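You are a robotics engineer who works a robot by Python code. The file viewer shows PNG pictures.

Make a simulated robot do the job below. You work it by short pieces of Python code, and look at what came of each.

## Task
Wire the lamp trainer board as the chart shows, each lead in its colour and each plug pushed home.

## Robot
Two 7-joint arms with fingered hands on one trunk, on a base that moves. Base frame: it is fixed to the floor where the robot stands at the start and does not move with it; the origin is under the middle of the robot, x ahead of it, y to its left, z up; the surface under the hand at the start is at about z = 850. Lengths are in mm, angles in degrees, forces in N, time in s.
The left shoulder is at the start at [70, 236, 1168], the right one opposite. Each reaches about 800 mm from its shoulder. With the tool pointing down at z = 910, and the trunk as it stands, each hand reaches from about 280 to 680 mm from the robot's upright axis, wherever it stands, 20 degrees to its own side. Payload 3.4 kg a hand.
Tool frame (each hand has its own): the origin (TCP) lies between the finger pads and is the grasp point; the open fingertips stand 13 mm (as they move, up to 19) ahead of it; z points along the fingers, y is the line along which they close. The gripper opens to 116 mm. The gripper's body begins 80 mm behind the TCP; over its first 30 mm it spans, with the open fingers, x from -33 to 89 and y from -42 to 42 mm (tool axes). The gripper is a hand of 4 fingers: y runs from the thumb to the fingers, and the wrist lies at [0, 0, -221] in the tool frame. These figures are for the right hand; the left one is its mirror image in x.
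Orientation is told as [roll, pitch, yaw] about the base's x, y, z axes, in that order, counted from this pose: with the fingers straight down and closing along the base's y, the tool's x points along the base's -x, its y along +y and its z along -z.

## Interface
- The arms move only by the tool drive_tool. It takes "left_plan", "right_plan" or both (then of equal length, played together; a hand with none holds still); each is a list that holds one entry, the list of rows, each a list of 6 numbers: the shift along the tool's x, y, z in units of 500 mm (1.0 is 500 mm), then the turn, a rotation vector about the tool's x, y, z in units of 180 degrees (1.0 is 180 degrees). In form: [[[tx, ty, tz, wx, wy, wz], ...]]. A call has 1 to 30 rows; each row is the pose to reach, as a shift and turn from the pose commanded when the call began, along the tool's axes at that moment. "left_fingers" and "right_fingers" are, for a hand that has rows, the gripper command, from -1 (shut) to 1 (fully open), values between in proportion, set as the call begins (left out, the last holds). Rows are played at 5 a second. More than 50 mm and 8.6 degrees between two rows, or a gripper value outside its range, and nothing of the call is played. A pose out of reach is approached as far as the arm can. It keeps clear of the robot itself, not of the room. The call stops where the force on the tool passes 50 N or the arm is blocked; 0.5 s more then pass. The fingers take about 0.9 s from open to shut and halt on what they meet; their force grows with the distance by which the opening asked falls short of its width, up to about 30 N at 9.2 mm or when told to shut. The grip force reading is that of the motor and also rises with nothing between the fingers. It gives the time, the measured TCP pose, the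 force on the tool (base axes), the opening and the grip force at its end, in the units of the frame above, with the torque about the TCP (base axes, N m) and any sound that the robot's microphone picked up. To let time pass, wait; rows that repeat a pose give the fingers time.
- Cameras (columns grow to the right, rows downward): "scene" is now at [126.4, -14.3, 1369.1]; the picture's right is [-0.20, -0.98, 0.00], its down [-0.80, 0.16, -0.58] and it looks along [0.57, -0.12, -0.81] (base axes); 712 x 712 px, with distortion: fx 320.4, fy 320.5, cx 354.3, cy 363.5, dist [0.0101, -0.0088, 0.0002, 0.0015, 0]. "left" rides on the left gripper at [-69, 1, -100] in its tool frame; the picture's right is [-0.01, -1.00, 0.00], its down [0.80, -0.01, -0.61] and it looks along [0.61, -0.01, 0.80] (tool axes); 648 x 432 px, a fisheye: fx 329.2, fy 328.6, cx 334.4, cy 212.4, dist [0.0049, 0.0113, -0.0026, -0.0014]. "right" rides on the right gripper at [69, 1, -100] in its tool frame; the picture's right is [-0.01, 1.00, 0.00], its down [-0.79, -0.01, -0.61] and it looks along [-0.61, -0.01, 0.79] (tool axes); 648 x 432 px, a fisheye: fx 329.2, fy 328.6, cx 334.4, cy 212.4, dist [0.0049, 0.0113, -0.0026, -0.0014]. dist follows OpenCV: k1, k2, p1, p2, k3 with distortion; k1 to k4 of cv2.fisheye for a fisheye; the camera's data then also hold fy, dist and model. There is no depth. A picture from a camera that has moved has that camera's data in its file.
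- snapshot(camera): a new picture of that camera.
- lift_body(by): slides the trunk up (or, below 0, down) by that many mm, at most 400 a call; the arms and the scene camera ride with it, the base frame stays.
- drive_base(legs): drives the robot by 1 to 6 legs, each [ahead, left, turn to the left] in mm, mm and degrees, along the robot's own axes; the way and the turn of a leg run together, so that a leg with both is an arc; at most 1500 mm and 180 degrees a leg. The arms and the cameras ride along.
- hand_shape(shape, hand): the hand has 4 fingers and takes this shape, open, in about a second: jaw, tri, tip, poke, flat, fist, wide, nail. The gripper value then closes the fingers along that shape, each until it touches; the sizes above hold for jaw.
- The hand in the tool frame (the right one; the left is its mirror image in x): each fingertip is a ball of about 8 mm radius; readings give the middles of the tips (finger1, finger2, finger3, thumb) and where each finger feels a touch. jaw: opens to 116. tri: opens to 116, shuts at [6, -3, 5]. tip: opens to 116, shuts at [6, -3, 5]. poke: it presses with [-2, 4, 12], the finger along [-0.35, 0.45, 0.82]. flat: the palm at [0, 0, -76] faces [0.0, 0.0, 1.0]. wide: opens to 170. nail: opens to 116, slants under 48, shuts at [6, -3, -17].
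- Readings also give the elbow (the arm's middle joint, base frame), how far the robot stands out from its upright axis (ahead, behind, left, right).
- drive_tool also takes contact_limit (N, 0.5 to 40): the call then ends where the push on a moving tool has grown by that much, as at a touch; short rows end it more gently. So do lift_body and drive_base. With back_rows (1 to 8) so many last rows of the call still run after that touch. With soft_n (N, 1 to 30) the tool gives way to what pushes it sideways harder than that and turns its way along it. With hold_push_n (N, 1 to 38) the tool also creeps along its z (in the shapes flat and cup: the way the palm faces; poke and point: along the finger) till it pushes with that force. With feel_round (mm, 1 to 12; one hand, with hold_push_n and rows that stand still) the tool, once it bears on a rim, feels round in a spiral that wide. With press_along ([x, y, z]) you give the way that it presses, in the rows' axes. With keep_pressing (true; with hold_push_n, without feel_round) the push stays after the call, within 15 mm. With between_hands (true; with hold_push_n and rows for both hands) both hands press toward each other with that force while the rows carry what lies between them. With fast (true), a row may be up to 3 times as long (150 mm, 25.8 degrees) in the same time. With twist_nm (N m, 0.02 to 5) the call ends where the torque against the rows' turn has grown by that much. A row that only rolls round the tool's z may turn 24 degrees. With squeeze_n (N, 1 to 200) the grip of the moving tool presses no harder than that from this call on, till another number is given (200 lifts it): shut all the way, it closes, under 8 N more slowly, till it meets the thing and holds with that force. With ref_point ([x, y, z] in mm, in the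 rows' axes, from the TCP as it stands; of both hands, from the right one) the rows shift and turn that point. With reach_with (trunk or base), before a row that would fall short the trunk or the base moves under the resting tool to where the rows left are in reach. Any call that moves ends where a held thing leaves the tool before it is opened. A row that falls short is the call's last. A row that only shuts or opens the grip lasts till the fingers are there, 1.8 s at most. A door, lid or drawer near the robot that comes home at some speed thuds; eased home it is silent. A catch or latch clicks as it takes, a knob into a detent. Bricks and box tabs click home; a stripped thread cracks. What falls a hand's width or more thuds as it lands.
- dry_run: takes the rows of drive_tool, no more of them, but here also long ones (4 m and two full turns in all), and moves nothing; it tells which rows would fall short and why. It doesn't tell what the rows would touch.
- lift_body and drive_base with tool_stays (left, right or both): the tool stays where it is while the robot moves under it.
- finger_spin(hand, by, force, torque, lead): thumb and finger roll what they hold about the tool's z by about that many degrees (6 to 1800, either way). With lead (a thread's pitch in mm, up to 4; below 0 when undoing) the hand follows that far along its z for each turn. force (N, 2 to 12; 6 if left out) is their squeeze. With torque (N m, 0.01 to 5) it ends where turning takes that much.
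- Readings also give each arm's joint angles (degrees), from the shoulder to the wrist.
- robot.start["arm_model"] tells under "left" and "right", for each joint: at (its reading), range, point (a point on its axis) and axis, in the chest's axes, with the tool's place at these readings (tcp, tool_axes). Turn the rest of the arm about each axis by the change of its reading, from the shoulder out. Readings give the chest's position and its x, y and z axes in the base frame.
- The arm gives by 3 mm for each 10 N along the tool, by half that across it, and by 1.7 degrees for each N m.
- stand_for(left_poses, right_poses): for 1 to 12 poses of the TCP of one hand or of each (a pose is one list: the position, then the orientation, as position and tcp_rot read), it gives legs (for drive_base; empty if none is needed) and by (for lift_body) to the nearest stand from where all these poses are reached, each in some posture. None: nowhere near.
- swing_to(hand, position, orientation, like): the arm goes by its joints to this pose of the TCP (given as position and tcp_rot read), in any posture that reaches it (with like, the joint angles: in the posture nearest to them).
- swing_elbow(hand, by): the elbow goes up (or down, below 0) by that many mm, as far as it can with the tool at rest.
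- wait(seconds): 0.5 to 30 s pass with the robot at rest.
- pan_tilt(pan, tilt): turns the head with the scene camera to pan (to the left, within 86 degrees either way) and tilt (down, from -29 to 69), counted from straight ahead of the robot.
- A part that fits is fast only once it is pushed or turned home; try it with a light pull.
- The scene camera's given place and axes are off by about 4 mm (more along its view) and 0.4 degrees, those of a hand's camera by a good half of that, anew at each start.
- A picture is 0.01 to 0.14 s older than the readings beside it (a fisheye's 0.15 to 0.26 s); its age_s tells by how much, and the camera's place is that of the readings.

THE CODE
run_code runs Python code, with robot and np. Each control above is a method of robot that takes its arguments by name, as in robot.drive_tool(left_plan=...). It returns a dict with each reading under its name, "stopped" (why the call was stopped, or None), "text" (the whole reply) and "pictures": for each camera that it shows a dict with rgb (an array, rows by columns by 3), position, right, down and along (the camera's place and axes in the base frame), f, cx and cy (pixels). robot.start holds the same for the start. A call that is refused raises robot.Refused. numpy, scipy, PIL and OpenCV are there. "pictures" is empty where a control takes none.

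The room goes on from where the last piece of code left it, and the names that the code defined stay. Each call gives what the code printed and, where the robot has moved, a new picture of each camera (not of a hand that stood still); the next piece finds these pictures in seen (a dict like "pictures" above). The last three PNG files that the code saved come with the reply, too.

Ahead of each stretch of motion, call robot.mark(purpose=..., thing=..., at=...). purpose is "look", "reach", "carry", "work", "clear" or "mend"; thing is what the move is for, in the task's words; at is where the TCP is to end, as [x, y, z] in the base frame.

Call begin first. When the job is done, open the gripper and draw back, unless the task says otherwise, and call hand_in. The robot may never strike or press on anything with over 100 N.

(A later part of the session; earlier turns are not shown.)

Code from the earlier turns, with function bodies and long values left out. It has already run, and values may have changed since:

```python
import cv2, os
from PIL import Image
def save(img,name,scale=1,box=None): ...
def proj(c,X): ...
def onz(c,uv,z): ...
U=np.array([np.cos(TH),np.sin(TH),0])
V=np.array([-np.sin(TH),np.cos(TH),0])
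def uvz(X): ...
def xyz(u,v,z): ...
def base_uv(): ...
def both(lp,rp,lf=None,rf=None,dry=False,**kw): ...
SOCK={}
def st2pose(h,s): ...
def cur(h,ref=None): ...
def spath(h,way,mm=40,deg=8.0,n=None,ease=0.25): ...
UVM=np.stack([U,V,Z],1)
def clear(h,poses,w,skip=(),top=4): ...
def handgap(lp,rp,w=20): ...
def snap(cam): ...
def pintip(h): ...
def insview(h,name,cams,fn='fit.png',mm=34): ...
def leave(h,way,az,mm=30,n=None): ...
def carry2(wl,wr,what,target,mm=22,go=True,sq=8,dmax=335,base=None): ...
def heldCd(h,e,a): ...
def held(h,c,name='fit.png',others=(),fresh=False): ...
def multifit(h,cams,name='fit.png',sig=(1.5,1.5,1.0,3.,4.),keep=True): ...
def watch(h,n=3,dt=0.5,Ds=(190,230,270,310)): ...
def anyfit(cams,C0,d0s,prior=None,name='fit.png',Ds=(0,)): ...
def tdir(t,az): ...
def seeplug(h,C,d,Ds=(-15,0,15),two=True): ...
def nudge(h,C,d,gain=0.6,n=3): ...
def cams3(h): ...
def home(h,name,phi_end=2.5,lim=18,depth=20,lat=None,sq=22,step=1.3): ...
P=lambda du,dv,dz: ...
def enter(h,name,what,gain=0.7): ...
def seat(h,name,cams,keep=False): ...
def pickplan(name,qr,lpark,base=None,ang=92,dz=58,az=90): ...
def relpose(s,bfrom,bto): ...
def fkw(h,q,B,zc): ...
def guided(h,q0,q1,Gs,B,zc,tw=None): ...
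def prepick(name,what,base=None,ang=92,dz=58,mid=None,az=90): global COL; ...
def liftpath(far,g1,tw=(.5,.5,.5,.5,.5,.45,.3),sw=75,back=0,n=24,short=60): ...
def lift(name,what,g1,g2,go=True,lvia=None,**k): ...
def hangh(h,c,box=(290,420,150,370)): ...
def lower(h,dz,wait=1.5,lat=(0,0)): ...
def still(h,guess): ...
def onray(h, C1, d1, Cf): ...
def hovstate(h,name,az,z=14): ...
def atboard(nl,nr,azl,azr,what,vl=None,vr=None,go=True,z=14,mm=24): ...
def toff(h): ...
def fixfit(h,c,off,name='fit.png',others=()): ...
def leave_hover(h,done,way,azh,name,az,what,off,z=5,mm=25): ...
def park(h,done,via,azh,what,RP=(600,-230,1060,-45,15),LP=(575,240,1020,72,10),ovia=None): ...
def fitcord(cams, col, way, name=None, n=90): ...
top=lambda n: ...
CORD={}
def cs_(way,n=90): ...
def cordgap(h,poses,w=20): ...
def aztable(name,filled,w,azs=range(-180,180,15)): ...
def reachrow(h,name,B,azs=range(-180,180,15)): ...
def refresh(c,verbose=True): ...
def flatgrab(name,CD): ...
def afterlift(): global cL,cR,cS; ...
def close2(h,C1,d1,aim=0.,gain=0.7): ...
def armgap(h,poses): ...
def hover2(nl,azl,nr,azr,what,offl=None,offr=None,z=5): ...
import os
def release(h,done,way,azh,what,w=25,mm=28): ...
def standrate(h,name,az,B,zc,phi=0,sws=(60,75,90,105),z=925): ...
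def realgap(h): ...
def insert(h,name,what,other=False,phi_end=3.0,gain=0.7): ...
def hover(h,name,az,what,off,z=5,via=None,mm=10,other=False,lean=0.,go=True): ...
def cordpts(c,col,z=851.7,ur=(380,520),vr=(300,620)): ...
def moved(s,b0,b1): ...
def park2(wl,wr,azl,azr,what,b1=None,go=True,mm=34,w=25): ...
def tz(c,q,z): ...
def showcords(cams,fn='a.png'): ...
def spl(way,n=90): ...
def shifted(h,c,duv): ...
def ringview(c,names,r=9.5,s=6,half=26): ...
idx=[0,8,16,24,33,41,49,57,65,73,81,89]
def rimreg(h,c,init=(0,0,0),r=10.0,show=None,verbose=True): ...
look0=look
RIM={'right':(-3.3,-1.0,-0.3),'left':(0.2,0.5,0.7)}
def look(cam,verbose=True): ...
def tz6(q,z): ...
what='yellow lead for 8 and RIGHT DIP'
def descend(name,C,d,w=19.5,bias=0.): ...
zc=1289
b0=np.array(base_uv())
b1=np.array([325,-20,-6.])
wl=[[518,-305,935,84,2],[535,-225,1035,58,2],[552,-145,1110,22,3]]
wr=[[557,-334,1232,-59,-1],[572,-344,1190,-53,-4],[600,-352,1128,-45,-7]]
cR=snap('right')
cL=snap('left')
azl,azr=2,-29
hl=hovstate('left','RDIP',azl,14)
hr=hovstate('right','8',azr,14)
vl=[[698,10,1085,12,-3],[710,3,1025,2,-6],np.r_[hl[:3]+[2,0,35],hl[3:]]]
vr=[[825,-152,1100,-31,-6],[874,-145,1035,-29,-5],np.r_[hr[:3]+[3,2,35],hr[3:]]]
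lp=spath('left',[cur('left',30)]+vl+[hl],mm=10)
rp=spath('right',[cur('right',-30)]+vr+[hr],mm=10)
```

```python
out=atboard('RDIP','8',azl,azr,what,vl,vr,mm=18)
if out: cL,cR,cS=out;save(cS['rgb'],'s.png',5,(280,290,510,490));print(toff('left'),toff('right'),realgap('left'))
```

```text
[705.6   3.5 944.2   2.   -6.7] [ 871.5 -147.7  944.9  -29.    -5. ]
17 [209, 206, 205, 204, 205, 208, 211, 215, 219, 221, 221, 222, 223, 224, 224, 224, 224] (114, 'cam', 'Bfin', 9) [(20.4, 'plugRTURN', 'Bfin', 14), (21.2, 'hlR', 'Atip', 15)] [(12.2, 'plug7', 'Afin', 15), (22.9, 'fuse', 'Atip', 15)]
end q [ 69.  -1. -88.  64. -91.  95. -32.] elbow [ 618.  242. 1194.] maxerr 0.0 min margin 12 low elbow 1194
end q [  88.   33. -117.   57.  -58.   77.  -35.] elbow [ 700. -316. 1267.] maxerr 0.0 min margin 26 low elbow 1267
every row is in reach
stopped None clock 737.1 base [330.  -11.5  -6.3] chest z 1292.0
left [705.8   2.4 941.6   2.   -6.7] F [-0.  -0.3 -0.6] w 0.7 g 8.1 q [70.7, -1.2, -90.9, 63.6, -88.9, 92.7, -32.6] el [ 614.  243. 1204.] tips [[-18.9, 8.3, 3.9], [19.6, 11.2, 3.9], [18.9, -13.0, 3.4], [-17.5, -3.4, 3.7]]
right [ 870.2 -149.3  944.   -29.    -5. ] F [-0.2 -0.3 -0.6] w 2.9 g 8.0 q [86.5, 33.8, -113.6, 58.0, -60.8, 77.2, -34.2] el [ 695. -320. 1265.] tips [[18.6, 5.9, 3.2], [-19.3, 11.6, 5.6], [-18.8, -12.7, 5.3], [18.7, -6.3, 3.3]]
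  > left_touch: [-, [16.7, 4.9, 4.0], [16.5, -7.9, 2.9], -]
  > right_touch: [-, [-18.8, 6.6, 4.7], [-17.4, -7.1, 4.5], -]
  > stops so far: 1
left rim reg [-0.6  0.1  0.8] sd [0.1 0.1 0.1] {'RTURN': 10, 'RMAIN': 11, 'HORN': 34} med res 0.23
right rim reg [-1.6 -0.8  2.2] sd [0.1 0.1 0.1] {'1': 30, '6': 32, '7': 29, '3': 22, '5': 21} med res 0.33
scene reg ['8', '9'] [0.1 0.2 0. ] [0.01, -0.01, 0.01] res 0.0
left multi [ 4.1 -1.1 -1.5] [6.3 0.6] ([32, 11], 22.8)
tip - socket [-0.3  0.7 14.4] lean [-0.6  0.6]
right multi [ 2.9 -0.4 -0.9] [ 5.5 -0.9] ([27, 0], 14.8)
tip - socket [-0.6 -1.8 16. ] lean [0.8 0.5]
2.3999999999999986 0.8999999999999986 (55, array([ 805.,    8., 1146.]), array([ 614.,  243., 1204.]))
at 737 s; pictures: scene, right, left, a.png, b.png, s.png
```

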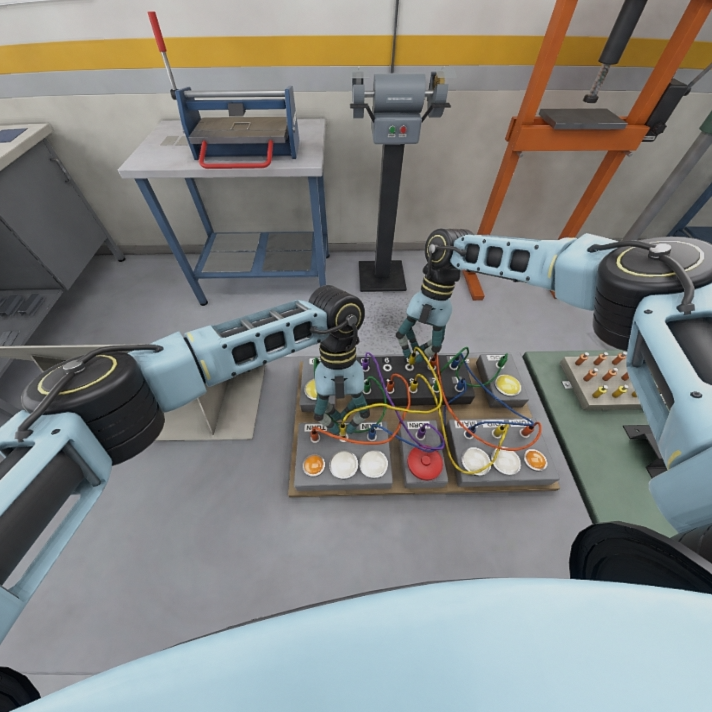

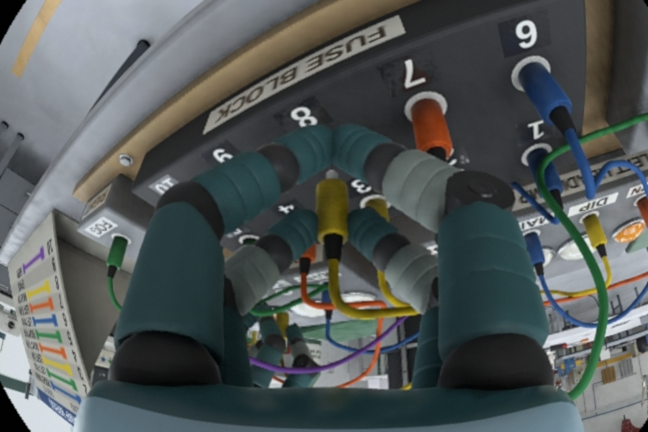

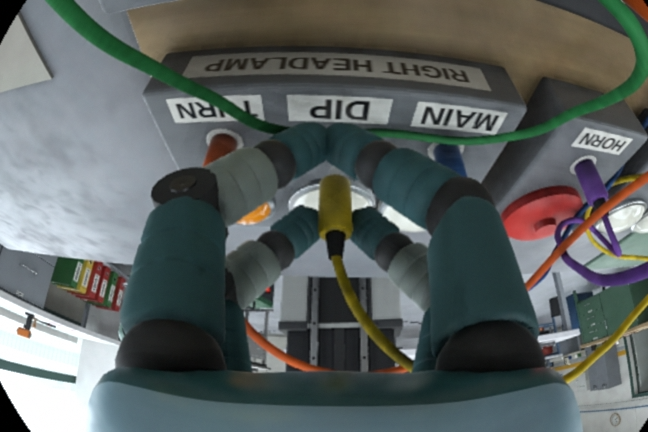

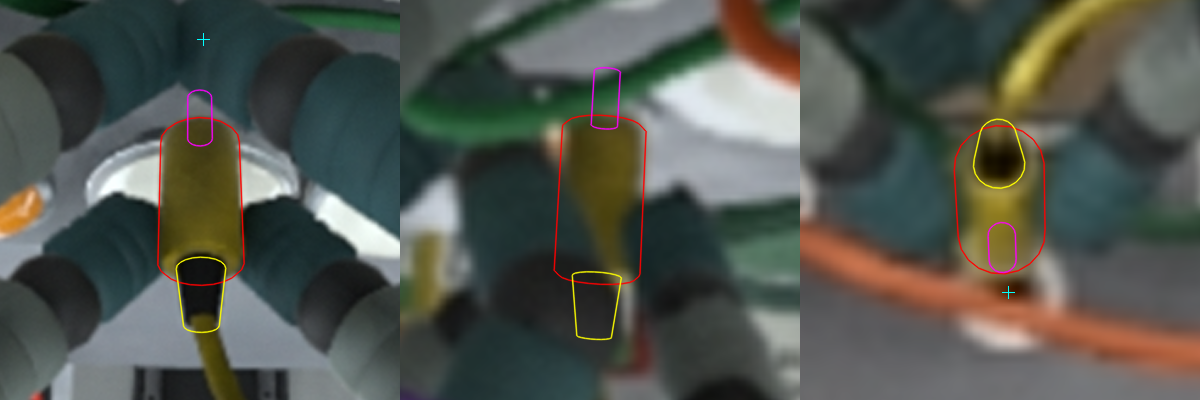

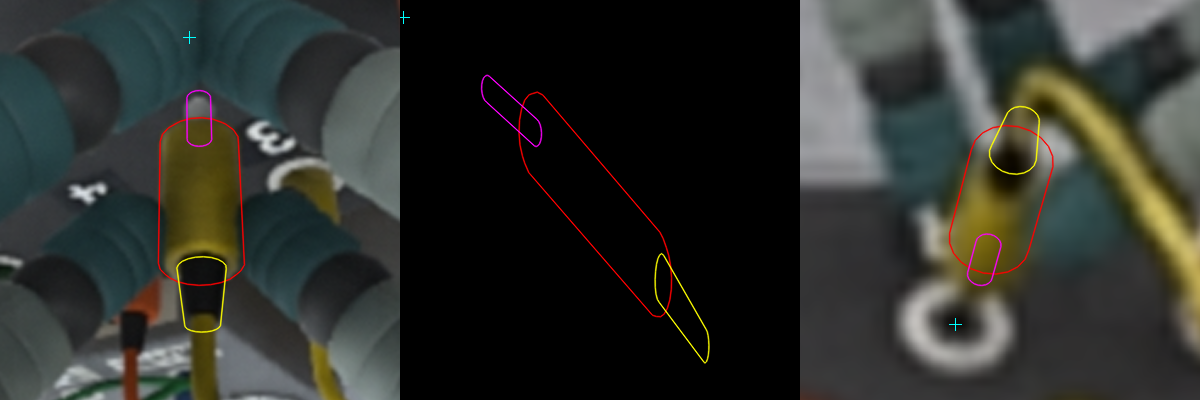

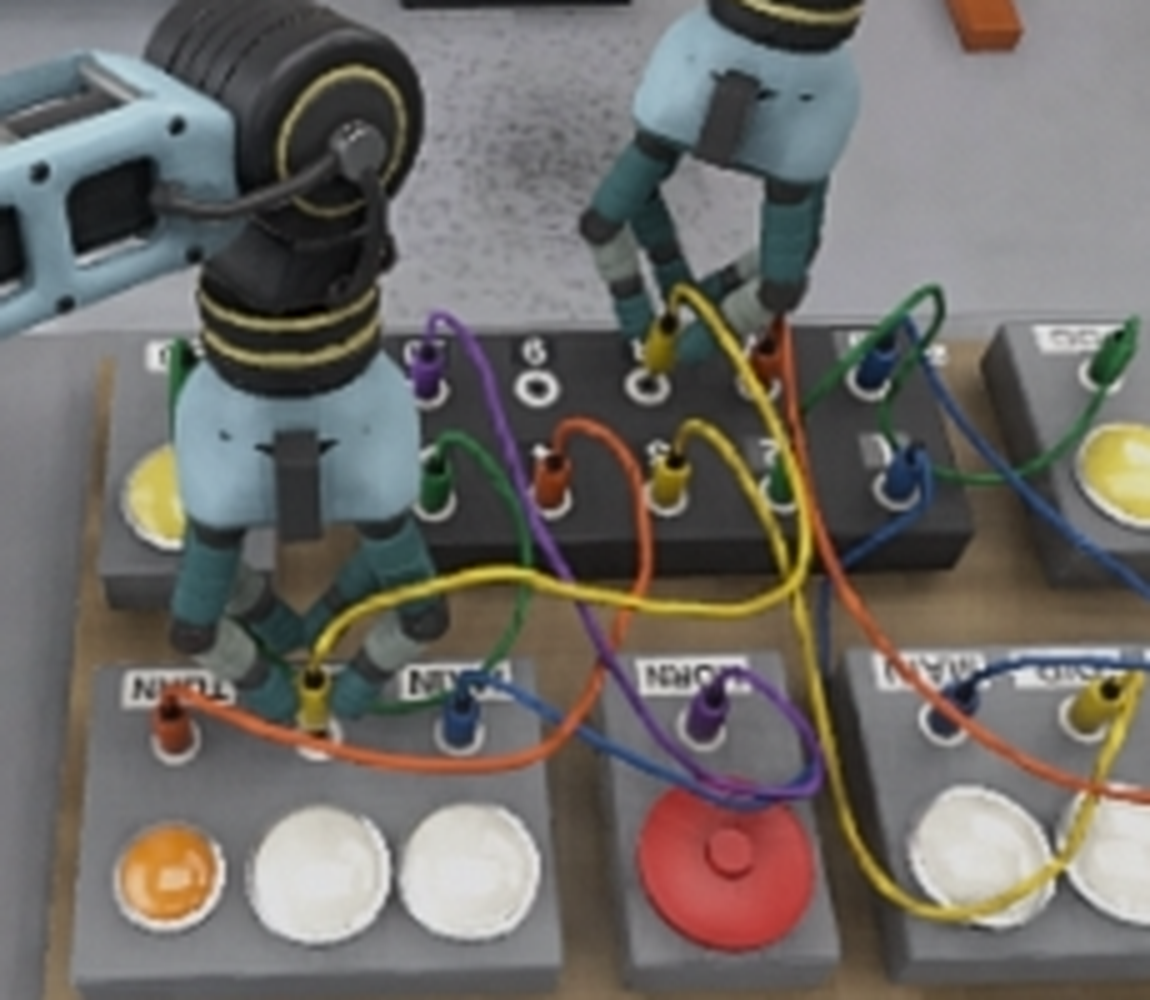

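```python
what='yellow lead, plug for RIGHT DIP';RIM['left']=(-0.5,0.2,0.7)
fixfit('left',cL,3.4,None);print(uvz(pintip('left')[0]-xyz(*SOCK['RDIP'])))
e=hover('left','RDIP',azl,what,3.4,z=4.5,mm=5)
```

```text
left fixed-depth fit [ 3.4 -1.1 -0.9] [6.9 0.6] ([29], 9.9)
[-0.7  0.6 13.9]
5 [704.2   3.6 933.9   2.   -6.9] [(10.6, 'hlR', 'Atip', 4), (14.0, 'plugRTURN', 'Bfin', 4), (17.4, 'plugRMAIN', 'Bfin', 4)] end q [ 69.  -1. -91.  63. -89.  92. -33.] elbow [ 617.  241. 1197.] maxerr 0.0 min margin 22 low elbow 1197
every row is in reach
(117, 'cam', 'Bfin', 2)
None touch off 1.8500000000000014
left rim reg [-2.4  1.4  0.5] sd [0.1 0.1 0.1] {'RTURN': 16, 'RDIP': 6, 'RMAIN': 3, 'HORN': 32} med res 0.20
left fixed-depth fit [ 3.4 -1.1 -1. ] [7.2 0.7] ([29], 25.3)
tip - socket [0.9 0.1 4.6] lean [0.3 0.3]
at 738 s; pictures: scene, left, fit.png
```

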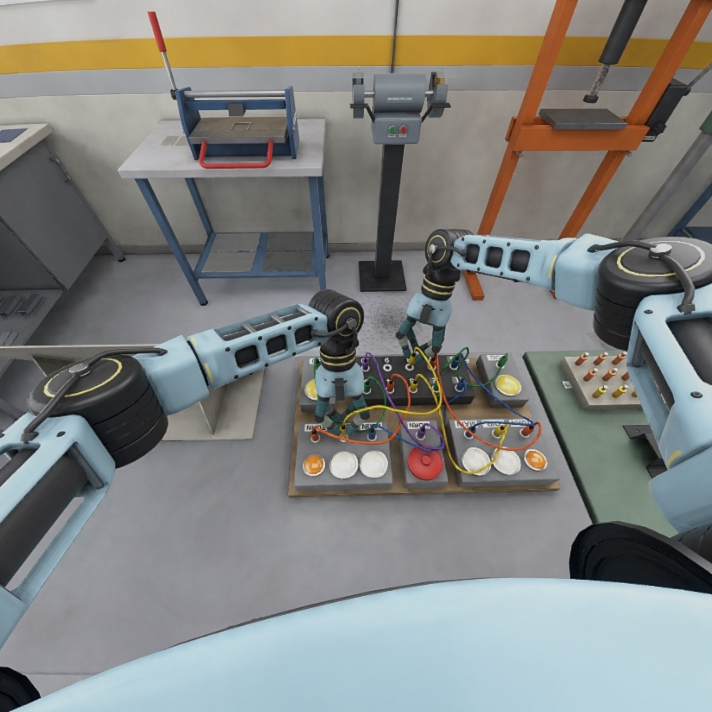

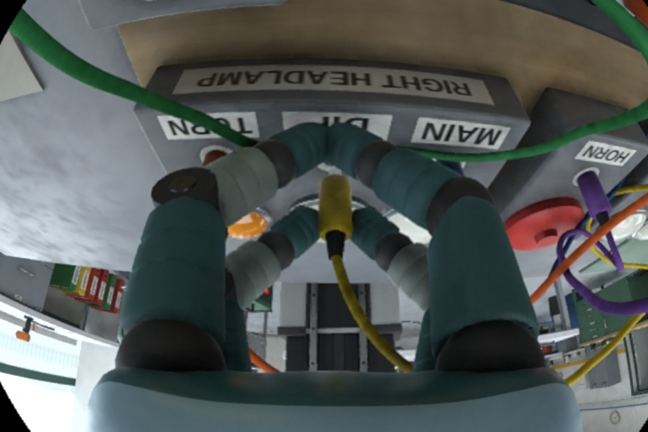

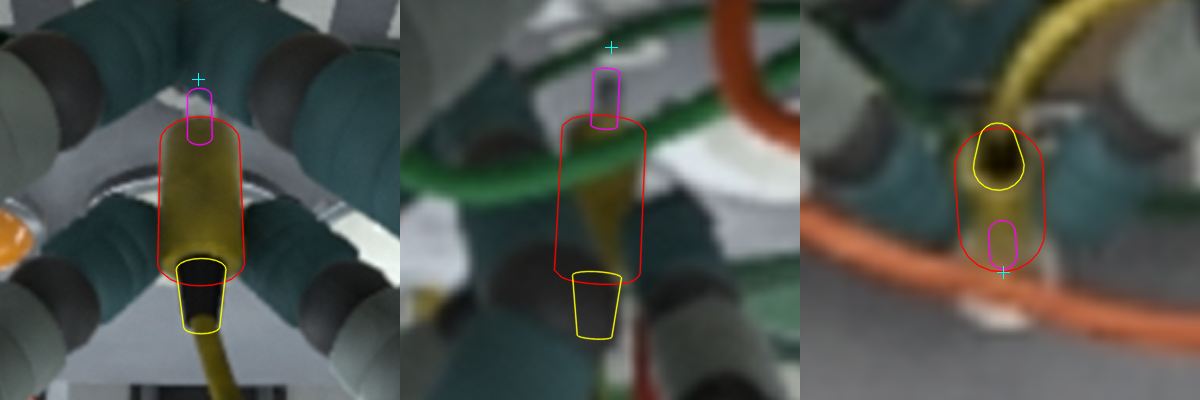

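```python
cL=look('left');cR=look('right');cS=look('scene',verbose=False)
G5=fitcord([cL,cR,cS],'g',CORD['g5'][idx]);S_=SOCK['RDIP'];i=np.argmin(np.linalg.norm(G5[:,:2]-S_[:2],axis=1));print(G5[i-4:i+5].round(1),np.linalg.norm(G5[i,:2]-S_[:2]))
for z in (903,908,913): print(z,[uvz(onz(cL,q,z)).round(1).tolist() for q in((245,141),(415,152.5),(440,156),(470,158))])
ims=[]
for c in(cL,cR,cS):
    q0=proj(c,xyz(*S_))[0];s=8 if c is not cL else 3;M=np.array([[s,0,250-q0[0]*s],[0,s,200-q0[1]*s]]);im=cv2.warpAffine(c['rgb'],M,(500,400),flags=cv2.INTER_CUBIC);im=np.clip((im/255.)**0.75*255,0,255).astype(np.uint8)
    for x,y in (proj(c,G5@UVM.T)-q0)*s+[250,200]: cv2.circle(im,(int(x),int(y)),2,(255,0,255),-1)
    a=np.linspace(0,2*np.pi,30)
    for x,y in (proj(c,xyz(*S_)+7*(np.outer(np.cos(a),U)+np.outer(np.sin(a),V)))-q0)*s+[250,200]: cv2.circle(im,(int(x),int(y)),1,(0,255,255),-1)
    ims.append(im)
Image.fromarray(np.hstack(ims)).save('a.png')
```

```text
left rim reg [-2.4  1.4  0.5] sd [0.1 0.1 0.1] {'RTURN': 16, 'RDIP': 6, 'RMAIN': 3, 'HORN': 32} med res 0.25
right rim reg [-2.2 -0.7  0.4] sd [0.1 0.1 0.1] {'1': 24, '6': 32, '7': 28, '3': 25, '5': 21} med res 0.30
g len 400 [[814, -48, 937], [787, -78, 942], [756, -76, 925], [724, -54, 908], [718, -37, 903], [729, -1, 910], [745, 33, 924], [756, 38, 931], [842, 61, 955], [864, 59, 953]]
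[[719.9 -32.5 902.5]
 [721.5 -26.6 903.8]
 [723.6 -18.8 905.7]
 [726.   -9.9 907.9]
 [728.6  -0.5 910.3]
 [731.4   8.7 912.9]
 [734.1  17.  915.4]
 [736.7  23.8 917.7]
 [739.   28.7 919.8]] 21.132166035657406
903 [[722.2, 41.7, 903.0], [717.7, -33.2, 903.0], [716.4, -45.7, 903.0], [716.5, -61.2, 903.0]]
908 [[727.6, 40.0, 908.0], [723.3, -31.1, 908.0], [722.1, -42.9, 908.0], [722.2, -57.6, 908.0]]
913 [[732.9, 38.3, 913.0], [728.9, -28.9, 913.0], [727.7, -40.1, 913.0], [727.9, -53.9, 913.0]]
at 738 s; pictures: a.png
```

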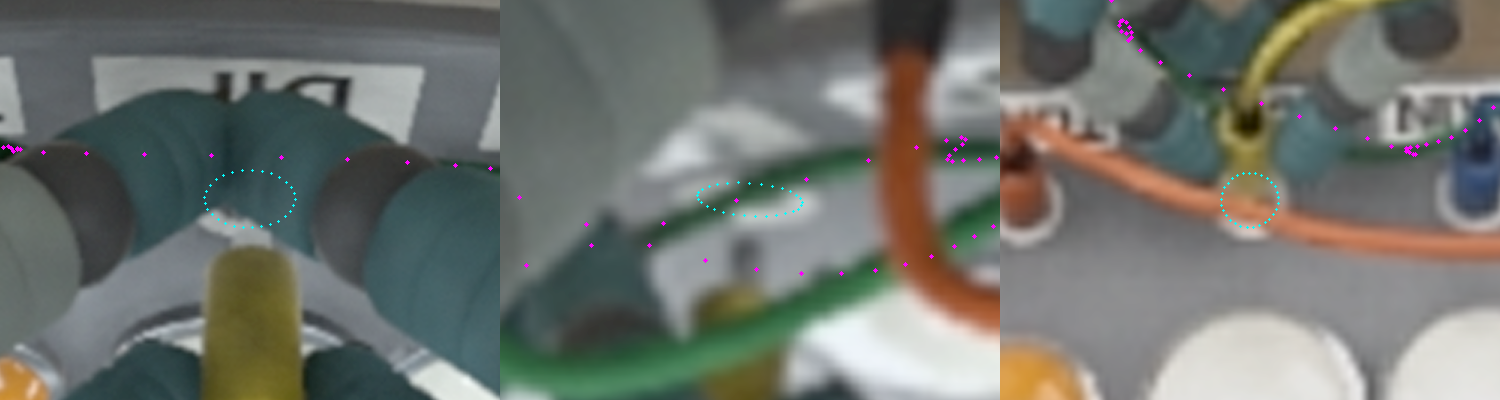

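```python
RIM['left']=(-1.2,0.6,0.6);cL=look('left');fixfit('left',cL,3.2,None)
c=enter('left','RDIP',what,0.6);os.replace('a.png','b.png');cR=look('right');lat,e=seat('left','RDIP',[c,cR]);print(toff('left'))
```

```text
left rim reg [-2.4  1.4  0.5] sd [0.1 0.1 0.1] {'RTURN': 13, 'RDIP': 5, 'RMAIN': 3, 'HORN': 32} med res 0.24
left fixed-depth fit [ 3.2 -1.1 -0.7] [7.2 0.8] ([29], 25.3)
stopped None clock 740.2 base [330.  -11.5  -6.3] chest z 1292.0
left [706.3   3.2 926.2   2.1  -6.9] F [ 0.4 -0.1  4.1] w 0.8 g 7.8 q [69.3, -2.2, -91.7, 60.9, -89.5, 91.2, -34.5] el [ 612.  238. 1197.] tips [[-18.9, 8.3, 3.9], [19.1, 9.8, 3.8], [18.9, -12.7, 3.1], [-17.5, -3.4, 3.7]]
  > left_touch: [-, [17.8, 6.0, 3.0], [17.4, -7.9, 3.4], -]
  > right_touch: [-, [-18.8, 6.7, 4.8], [-18.3, -7.1, 5.3], -]
  > stops so far: 1
left rim reg [-0.9  0.3  0.1] sd [0.1 0.1 0.1] {'RTURN': 12, 'RDIP': 1, 'RMAIN': 9, 'HORN': 35} med res 0.24
tip - socket [ 0.5 -0.5 -2.8]
right rim reg [-2.1 -0.7  0.6] sd [0.2 0.1 0.2] {'1': 27, '6': 31, '7': 26, '3': 23, '5': 21} med res 0.37
left multi [ 3.  -0.7 -1.2] [9.4 1.3] ([27, 10], 30.7)
hold point to axis [-0.1  0.3  0. ] tip [ 1.4  0.2 -2.3]
1.3999999999999986
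at 740 s; pictures: scene, left, b.png, fit.png
```

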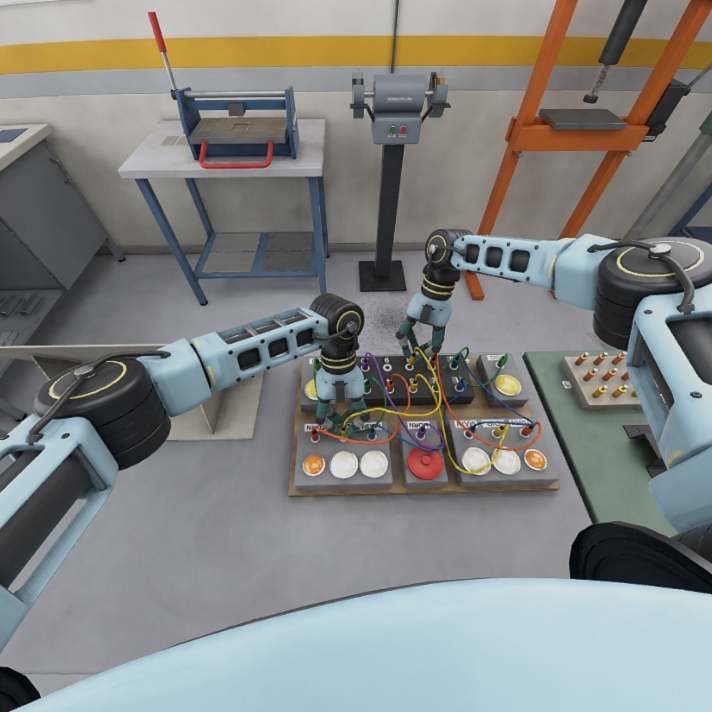

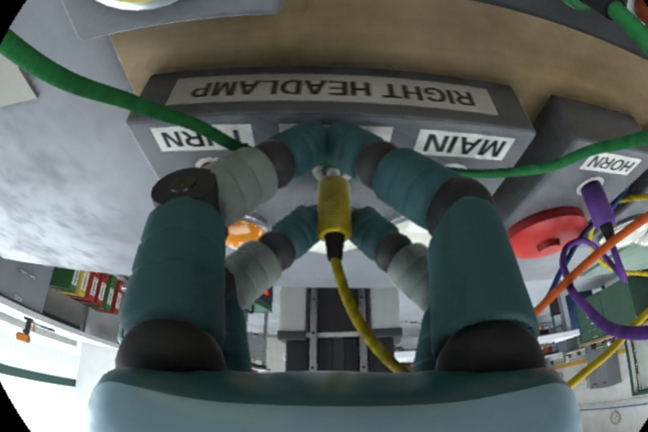

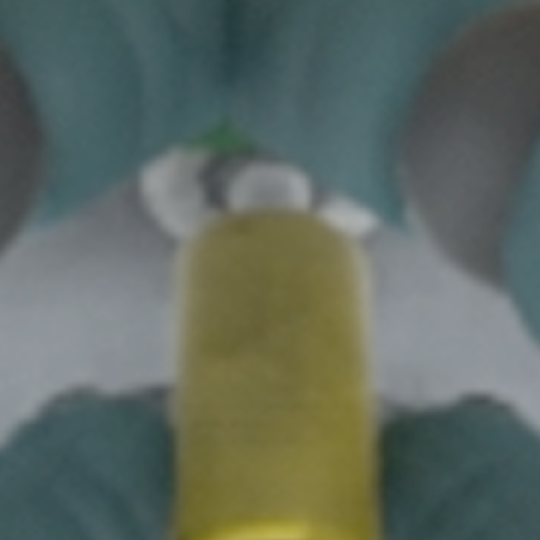

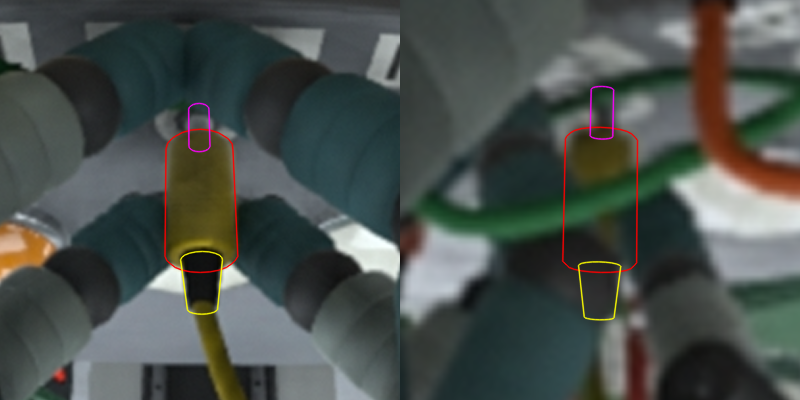

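```python
ok=home('left','RDIP',phi_end=3,lat=lat*0.6,depth=21);print('snap',ok,toff('left'))
cR=look('right');cS=look('scene',verbose=False);print(toff('right'));fixfit('right',cR,1.2,None);e=insview('right','8',[cR,cS],fn='c.png')
```

```text
stopped stopped in row 15 (left hand): the force on the tool changed by as much as was asked; the commanded pose now lies on the row's line, as far along as the tool got clock 743.8 base [330.  -11.5  -6.3] chest z 1291.4
left [703.9   1.  916.9   1.8   2.7] F [-3.5 -0.7  3.4] w 0.8 g 21.7 q [70.3, 2.9, -94.2, 74.1, -96.3, 84.7, -26.3] el [ 612.  261. 1199.] tips [[-18.9, 7.3, 4.4], [18.6, 9.6, 3.4], [18.6, -10.9, 3.1], [-17.9, -2.3, 4.6]]
  > left_touch: [-, [16.5, 5.7, 3.2], [16.7, -7.2, 2.4], -]
  > right_touch: [-, [-19.3, 7.0, 4.9], [-18.0, -7.0, 5.0], -]
  > heard: snap
  > stops so far: 1
  > stopped in row 15 (left hand): the force on the tool changed by as much as was asked; the commanded pose now lies on the row's line, as far along as the tool got
left rim reg [-0.5  1.5 -0.7] sd [1.2 1.8 1.2] {'HORN': 34} med res 0.16
G over face 17.489735396551623
snap True 2.3999999999999986
right rim reg [-1.3  0.2 -0.2] sd [0.2 0.1 0.2] {'1': 30, '6': 25, '7': 30, '3': 22, '5': 19} med res 0.33
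0.3500000000000014
right fixed-depth fit [ 1.2 -0.5  0.4] [ 7.  -0.6] ([29], 25.7)
tip - socket [-1.8 -1.4 13.3] lean [ 2.1 -0.6]
at 744 s; pictures: scene, left, a.png, c.png
```

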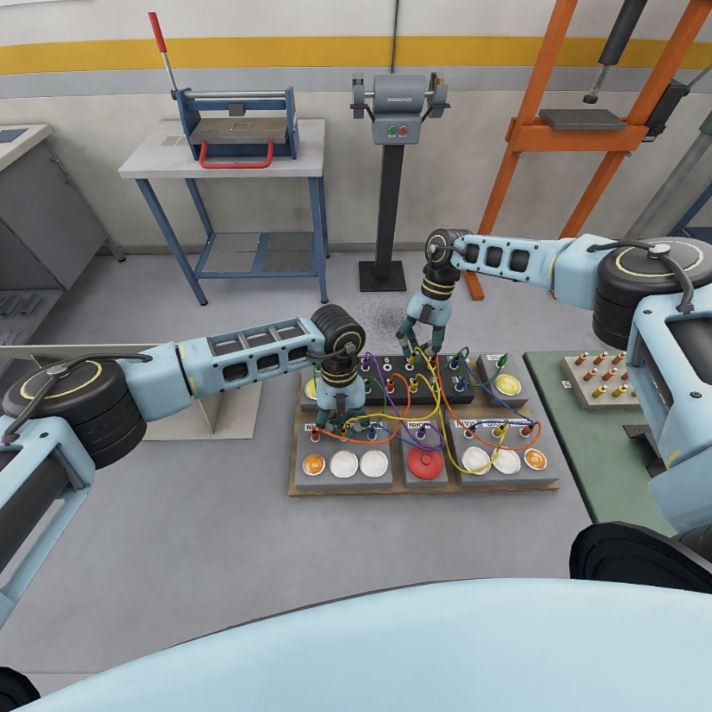

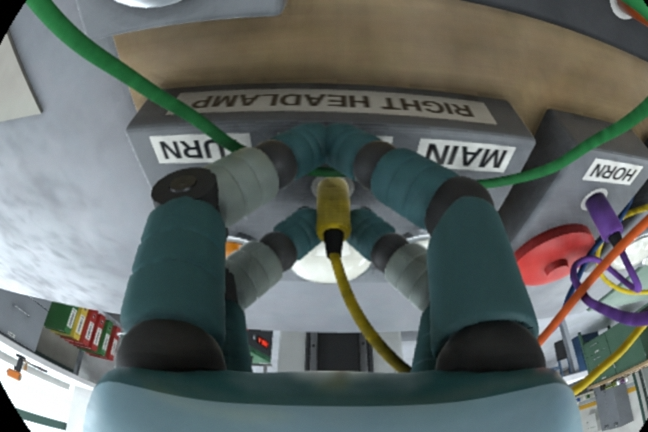

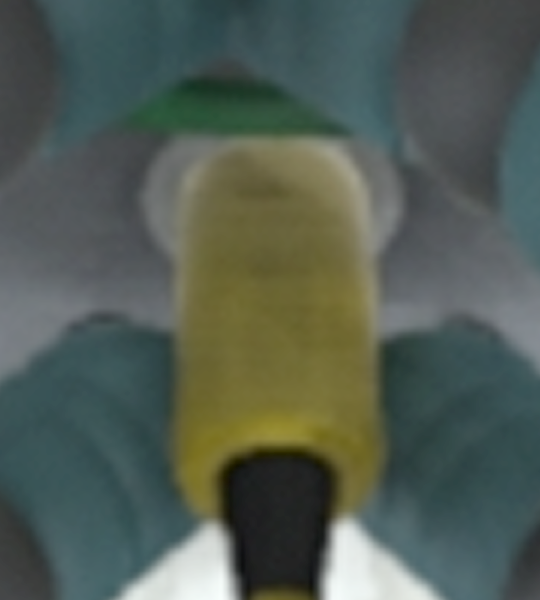

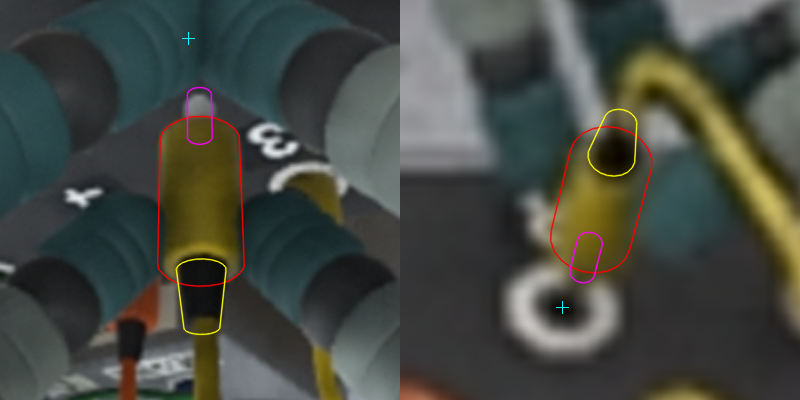

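```python
RIM['right']=(-2.0,-0.4,0.2);snap('left')
way=[[728,3,1005,2,3],[700,15,1070,10,4],[645,40,1095,20,5]]
a=leave('left',way,2,mm=25);print(clear('left',a[2:],25,top=4),cordgap('left',a[3:]),armgap('left',a),both(a,None,dry=True).split('\n')[0])
fixfit('right',cR,0.9,None)
cs=leave_hover('left','RDIP',way,2,'8',azr,'yellow lead, plug in RIGHT DIP',0.9,z=5)
```

```text
[(20.2, 'plugRMAIN', 'Bfin', 0), (21.3, 'plugRTURN', 'Bfin', 0), (28.8, 'hlR', 'Atip', 0), (31.8, 'fogR', 'Atip', 0)] {'y3': (107, 'Afin'), 'b1': (33, 'Bfin'), 'g2': (149, 'Afin'), 'o4': (30, 'Bfin'), 'o7': (143, 'Afin'), 'g5': (25, 'Atip'), 'p10': (20, 'Afin')} 57 every row is in reach
right fixed-depth fit [ 0.9 -0.5  0.6] [ 7.4 -0.6] ([29], 26.6)
12 end q [ 84.  21. -80. 109. -83.  98.   9.] elbow [ 609.  347. 1268.] maxerr 0.0 min margin 17 low elbow 1198 [(10.6, 'plugRDIP', 'Btip', 0), (20.2, 'plugRMAIN', 'Bfin', 0), (21.3, 'plugRTURN', 'Bfin', 0)] [(8.7, 'plug7', 'Afin', 0), (12.3, 'fuse', 'Atip', 11)] (121, 'cam', 'Bfin', 2)
stopped None clock 747.0 base [330.  -11.6  -6.3] chest z 1291.3
left [ 646.1   43.3 1091.4   20.     5.6] F [-0.7  1.4  0.1] w 26.6 g 0.0 q [83.8, 21.9, -80.5, 110.2, -83.8, 97.0, 8.7] el [ 602.  351. 1269.] tips [[-18.5, 19.8, 4.6], [18.6, 20.8, 4.4], [19.7, -21.3, 5.1], [-18.2, -20.5, 4.2]]
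  > right_touch: [-, [-18.8, 7.2, 4.6], [-18.7, -7.6, 4.4], -]
  > stops so far: 1
touch off 0.25
right rim reg [-2.4 -0.9 -0.6] sd [0.2 0.1 0.2] {'1': 30, '6': 33, '7': 26, '3': 20, '8': 5, '5': 3} med res 0.35
left few rim points
right fixed-depth fit [ 0.9 -0.3  0.7] [ 7.1 -1.2] ([29], 10.8)
tip - socket [0.9 0.2 5. ] lean [0.3 0.8]
at 747 s; pictures: scene, right, left, fit.png
```

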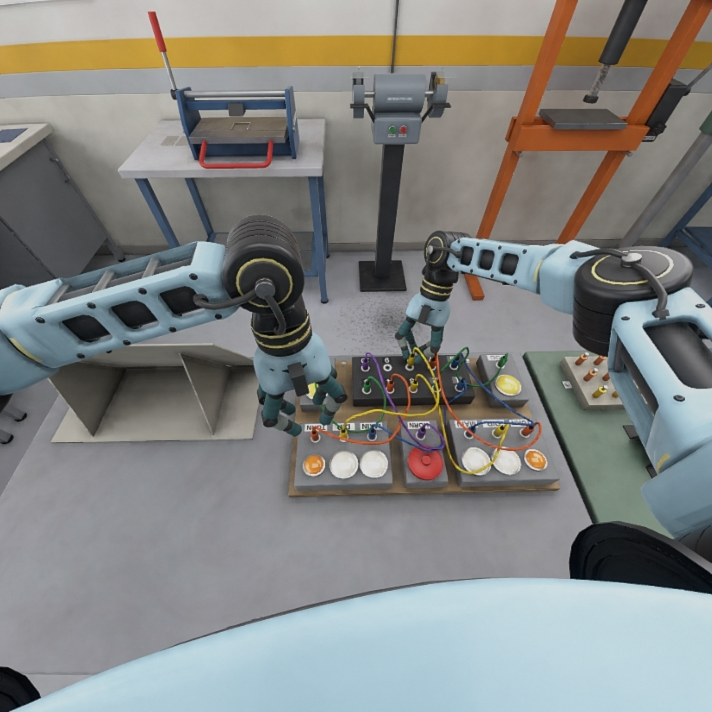

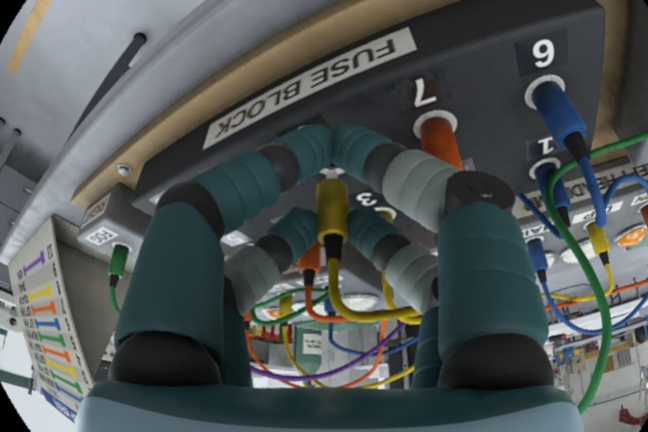

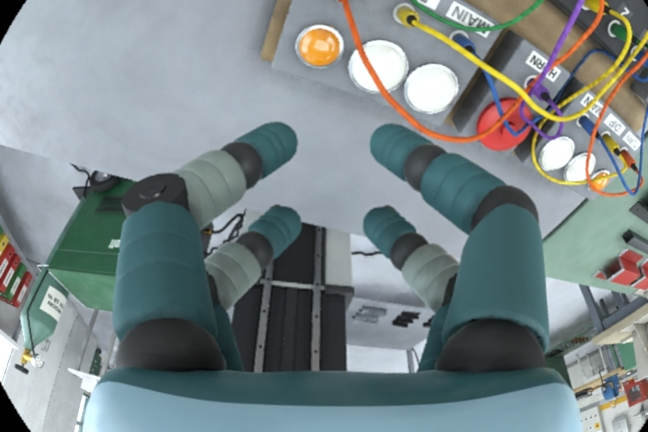

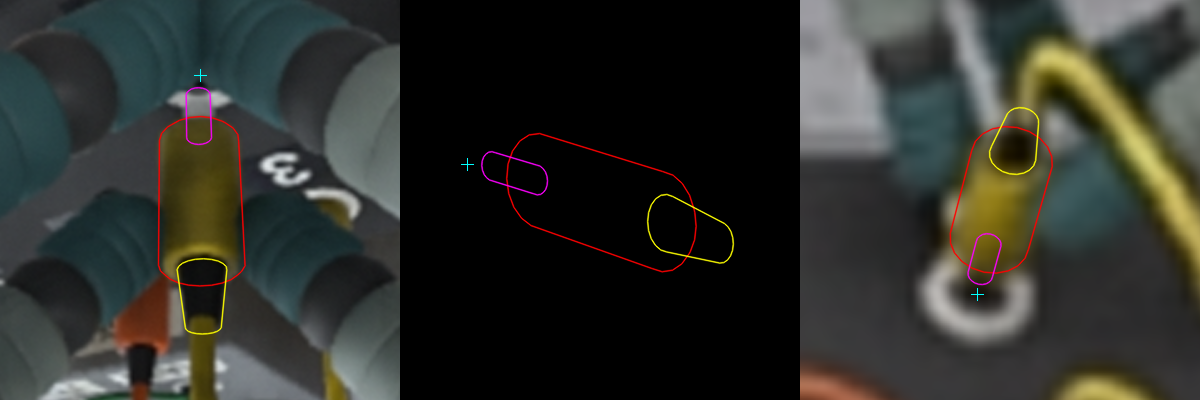

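```python
what='yellow lead, plug for socket 8'
ok=insert('right','8',what,other=False,phi_end=3,gain=0.7)
```

```text
stopped stopped in row 9 (right hand): the force on the tool changed by as much as was asked; the commanded pose now lies on the row's line, as far along as the tool got clock 749.2 base [330.  -11.6  -6.3] chest z 1291.3
right [ 873.6 -149.4  929.2  -29.    -7.1] F [ 0.1 -1.5  1.3] w 2.9 g 8.4 q [82.6, 29.6, -112.4, 48.9, -58.8, 79.6, -38.6] el [ 700. -301. 1247.] tips [[18.6, 5.9, 3.2], [-19.3, 11.6, 5.6], [-18.8, -12.7, 5.3], [18.7, -6.3, 3.3]]
  > right_touch: [-, [-19.3, 6.4, 4.6], [-18.6, -6.6, 4.9], -]
  > stops so far: 1
  > stopped in row 9 (right hand): the force on the tool changed by as much as was asked; the commanded pose now lies on the row's line, as far along as the tool got
right rim reg [-2.3 -0.1 -0.3] sd [0.2 0.1 0.2] {'1': 22, '6': 31, '7': 18, '3': 12, '8': 4, '4': 5} med res 0.24
tip - socket [ 0.7  0.3 -2.2]
right multi [ 0.9 -0.4  0.5] [ 9.9 -0.4] ([28], 11.0)
hold point to axis [-0.7  0.   0. ] tip [ 1.9 -0.7 -2. ]
stopped stopped in row 16 (right hand): the force on the tool changed by as much as was asked; the commanded pose now lies on the row's line, as far along as the tool got clock 753.1 base [330.  -11.5  -6.3] chest z 1291.3
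right [ 872.7 -146.8  919.7  -29.     2. ] F [1.  1.9 3.5] w 3.3 g 22.2 q [86.9, 34.6, -115.9, 64.0, -67.2, 70.0, -28.1] el [ 692. -326. 1264.] tips [[18.7, 4.8, 2.6], [-18.9, 11.8, 4.9], [-18.9, -12.6, 3.4], [18.7, -4.1, 2.1]]
  > right_touch: [-, [-19.3, 7.1, 5.1], [-18.4, -7.5, 4.9], -]
  > heard: snap
  > stops so far: 1
  > stopped in row 16 (right hand): the force on the tool changed by as much as was asked; the commanded pose now lies on the row's line, as far along as the tool got
right rim reg [-1.8 -0.  -1.5] sd [0.1 0.1 0.1] {'1': 31, '6': 31, '7': 24, '8': 1, '4': 33, '9': 26} med res 0.37
G over face 19.948350674010385
snap True
at 753 s; pictures: scene, right, b.png, fit.png, a.png
```

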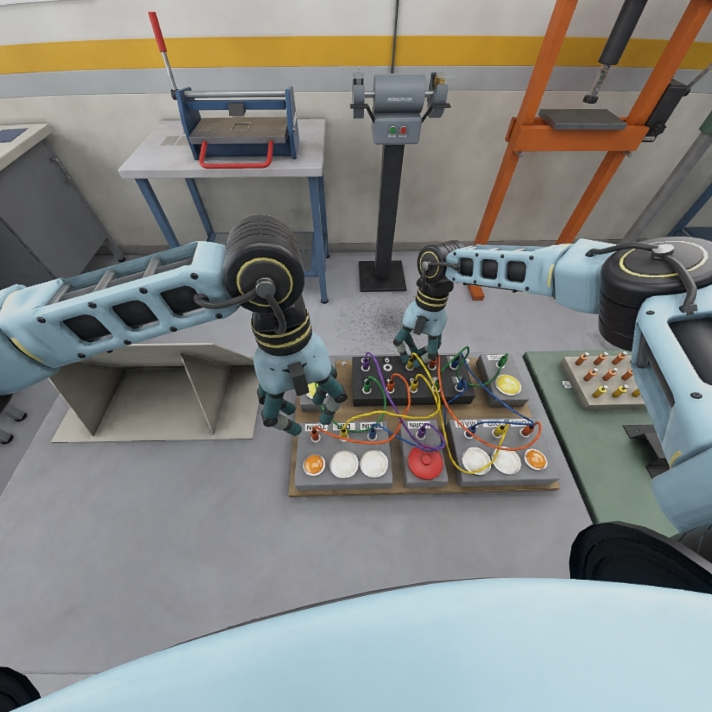

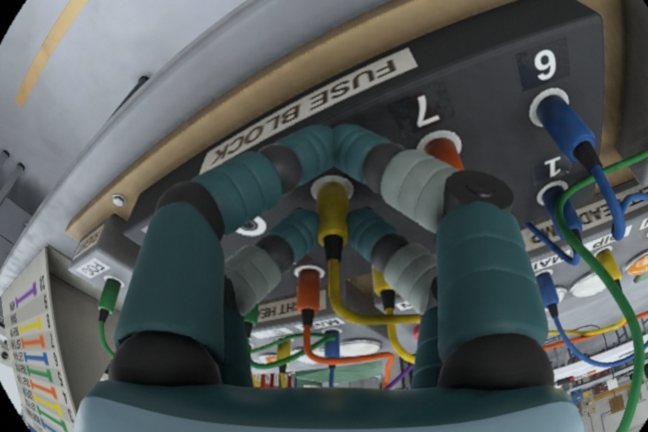

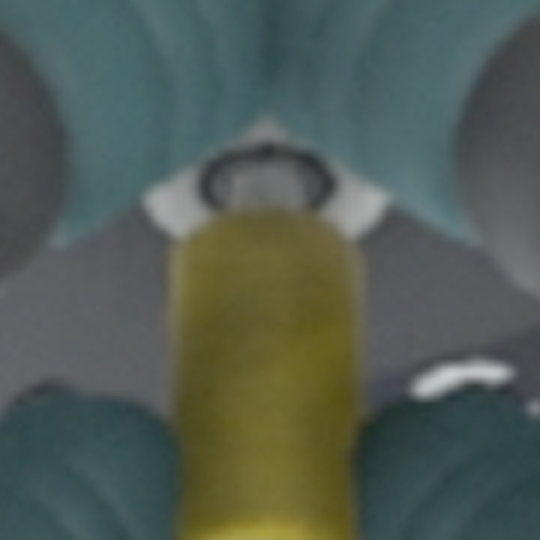

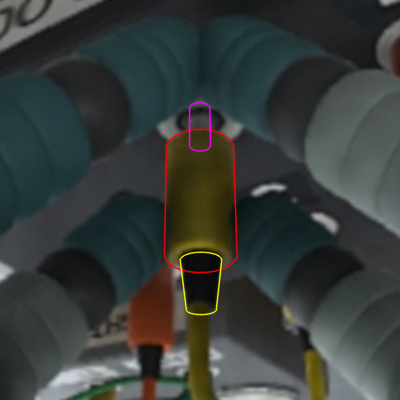

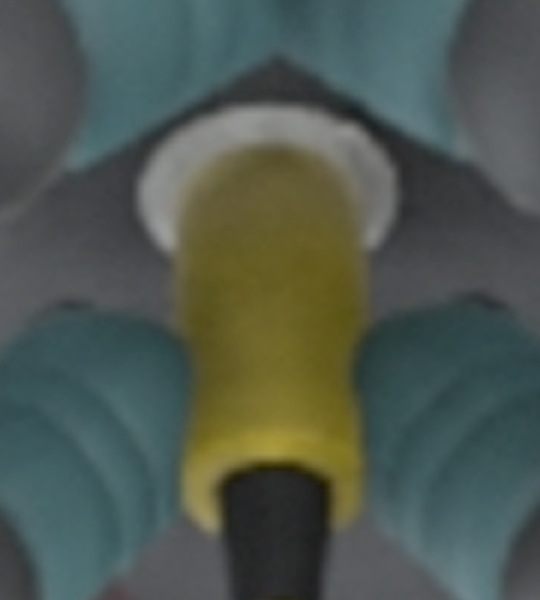

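```python
FIN=[look('right')]
ok=release('right','8',[[888,-156,1000,-27,3],[860,-165,1065,-18,8]],-29,'yellow lead, plug in socket 8',w=22,mm=22)
cR=look0('right');cS=look('scene');cL=look0('left');save(cR['rgb'],'a.png',2.5);save(cS['rgb'],'s.png',4,(275,335,575,505))
```

```text
right rim reg [-1.8 -0.1 -1.5] sd [0.1 0.1 0.1] {'1': 27, '6': 29, '7': 21, '4': 33, '9': 25} med res 0.32
10 [(8.8, 'plug7', 'Bfin', 0), (12.3, 'plug8', 'Btip', 0), (23.8, 'fuse', 'Atip', 0)] (196, 'wrist', 'wrist', 9) 357 {'y3': (57, 'Btip'), 'b1': (78, 'Bfin'), 'g2': (39, 'Bfin'), 'o4': (80, 'Btip'), 'o7': (6, 'Bfin'), 'g5': (103, 'Btip'), 'p10': (77, 'Bfin')} every row is in reach
stopped None clock 755.6 base [330.  -11.5  -6.3] chest z 1289.3
right [ 859.9 -166.5 1061.9  -17.5    8.9] F [ 0.4 -0.7 -1.3] w 21.7 g 0.1 q [107.5, 45.5, -115.6, 85.5, -71.3, 81.0, -27.6] el [ 666. -373. 1344.] tips [[18.7, 18.2, 5.0], [-18.5, 19.4, 4.7], [-19.1, -18.3, 3.8], [19.3, -18.9, 5.1]]
  > stops so far: 1
right reg ['9'] [ 0.3 -2.3 -0.3] [-0.04, 0.01, 0.0] res 0.0
scene reg ['9'] [0.1 0.2 0. ] [0.01, -0.01, 0.01] res 0.0
left no sockets seen
at 756 s; pictures: scene, right, a.png, s.png
```

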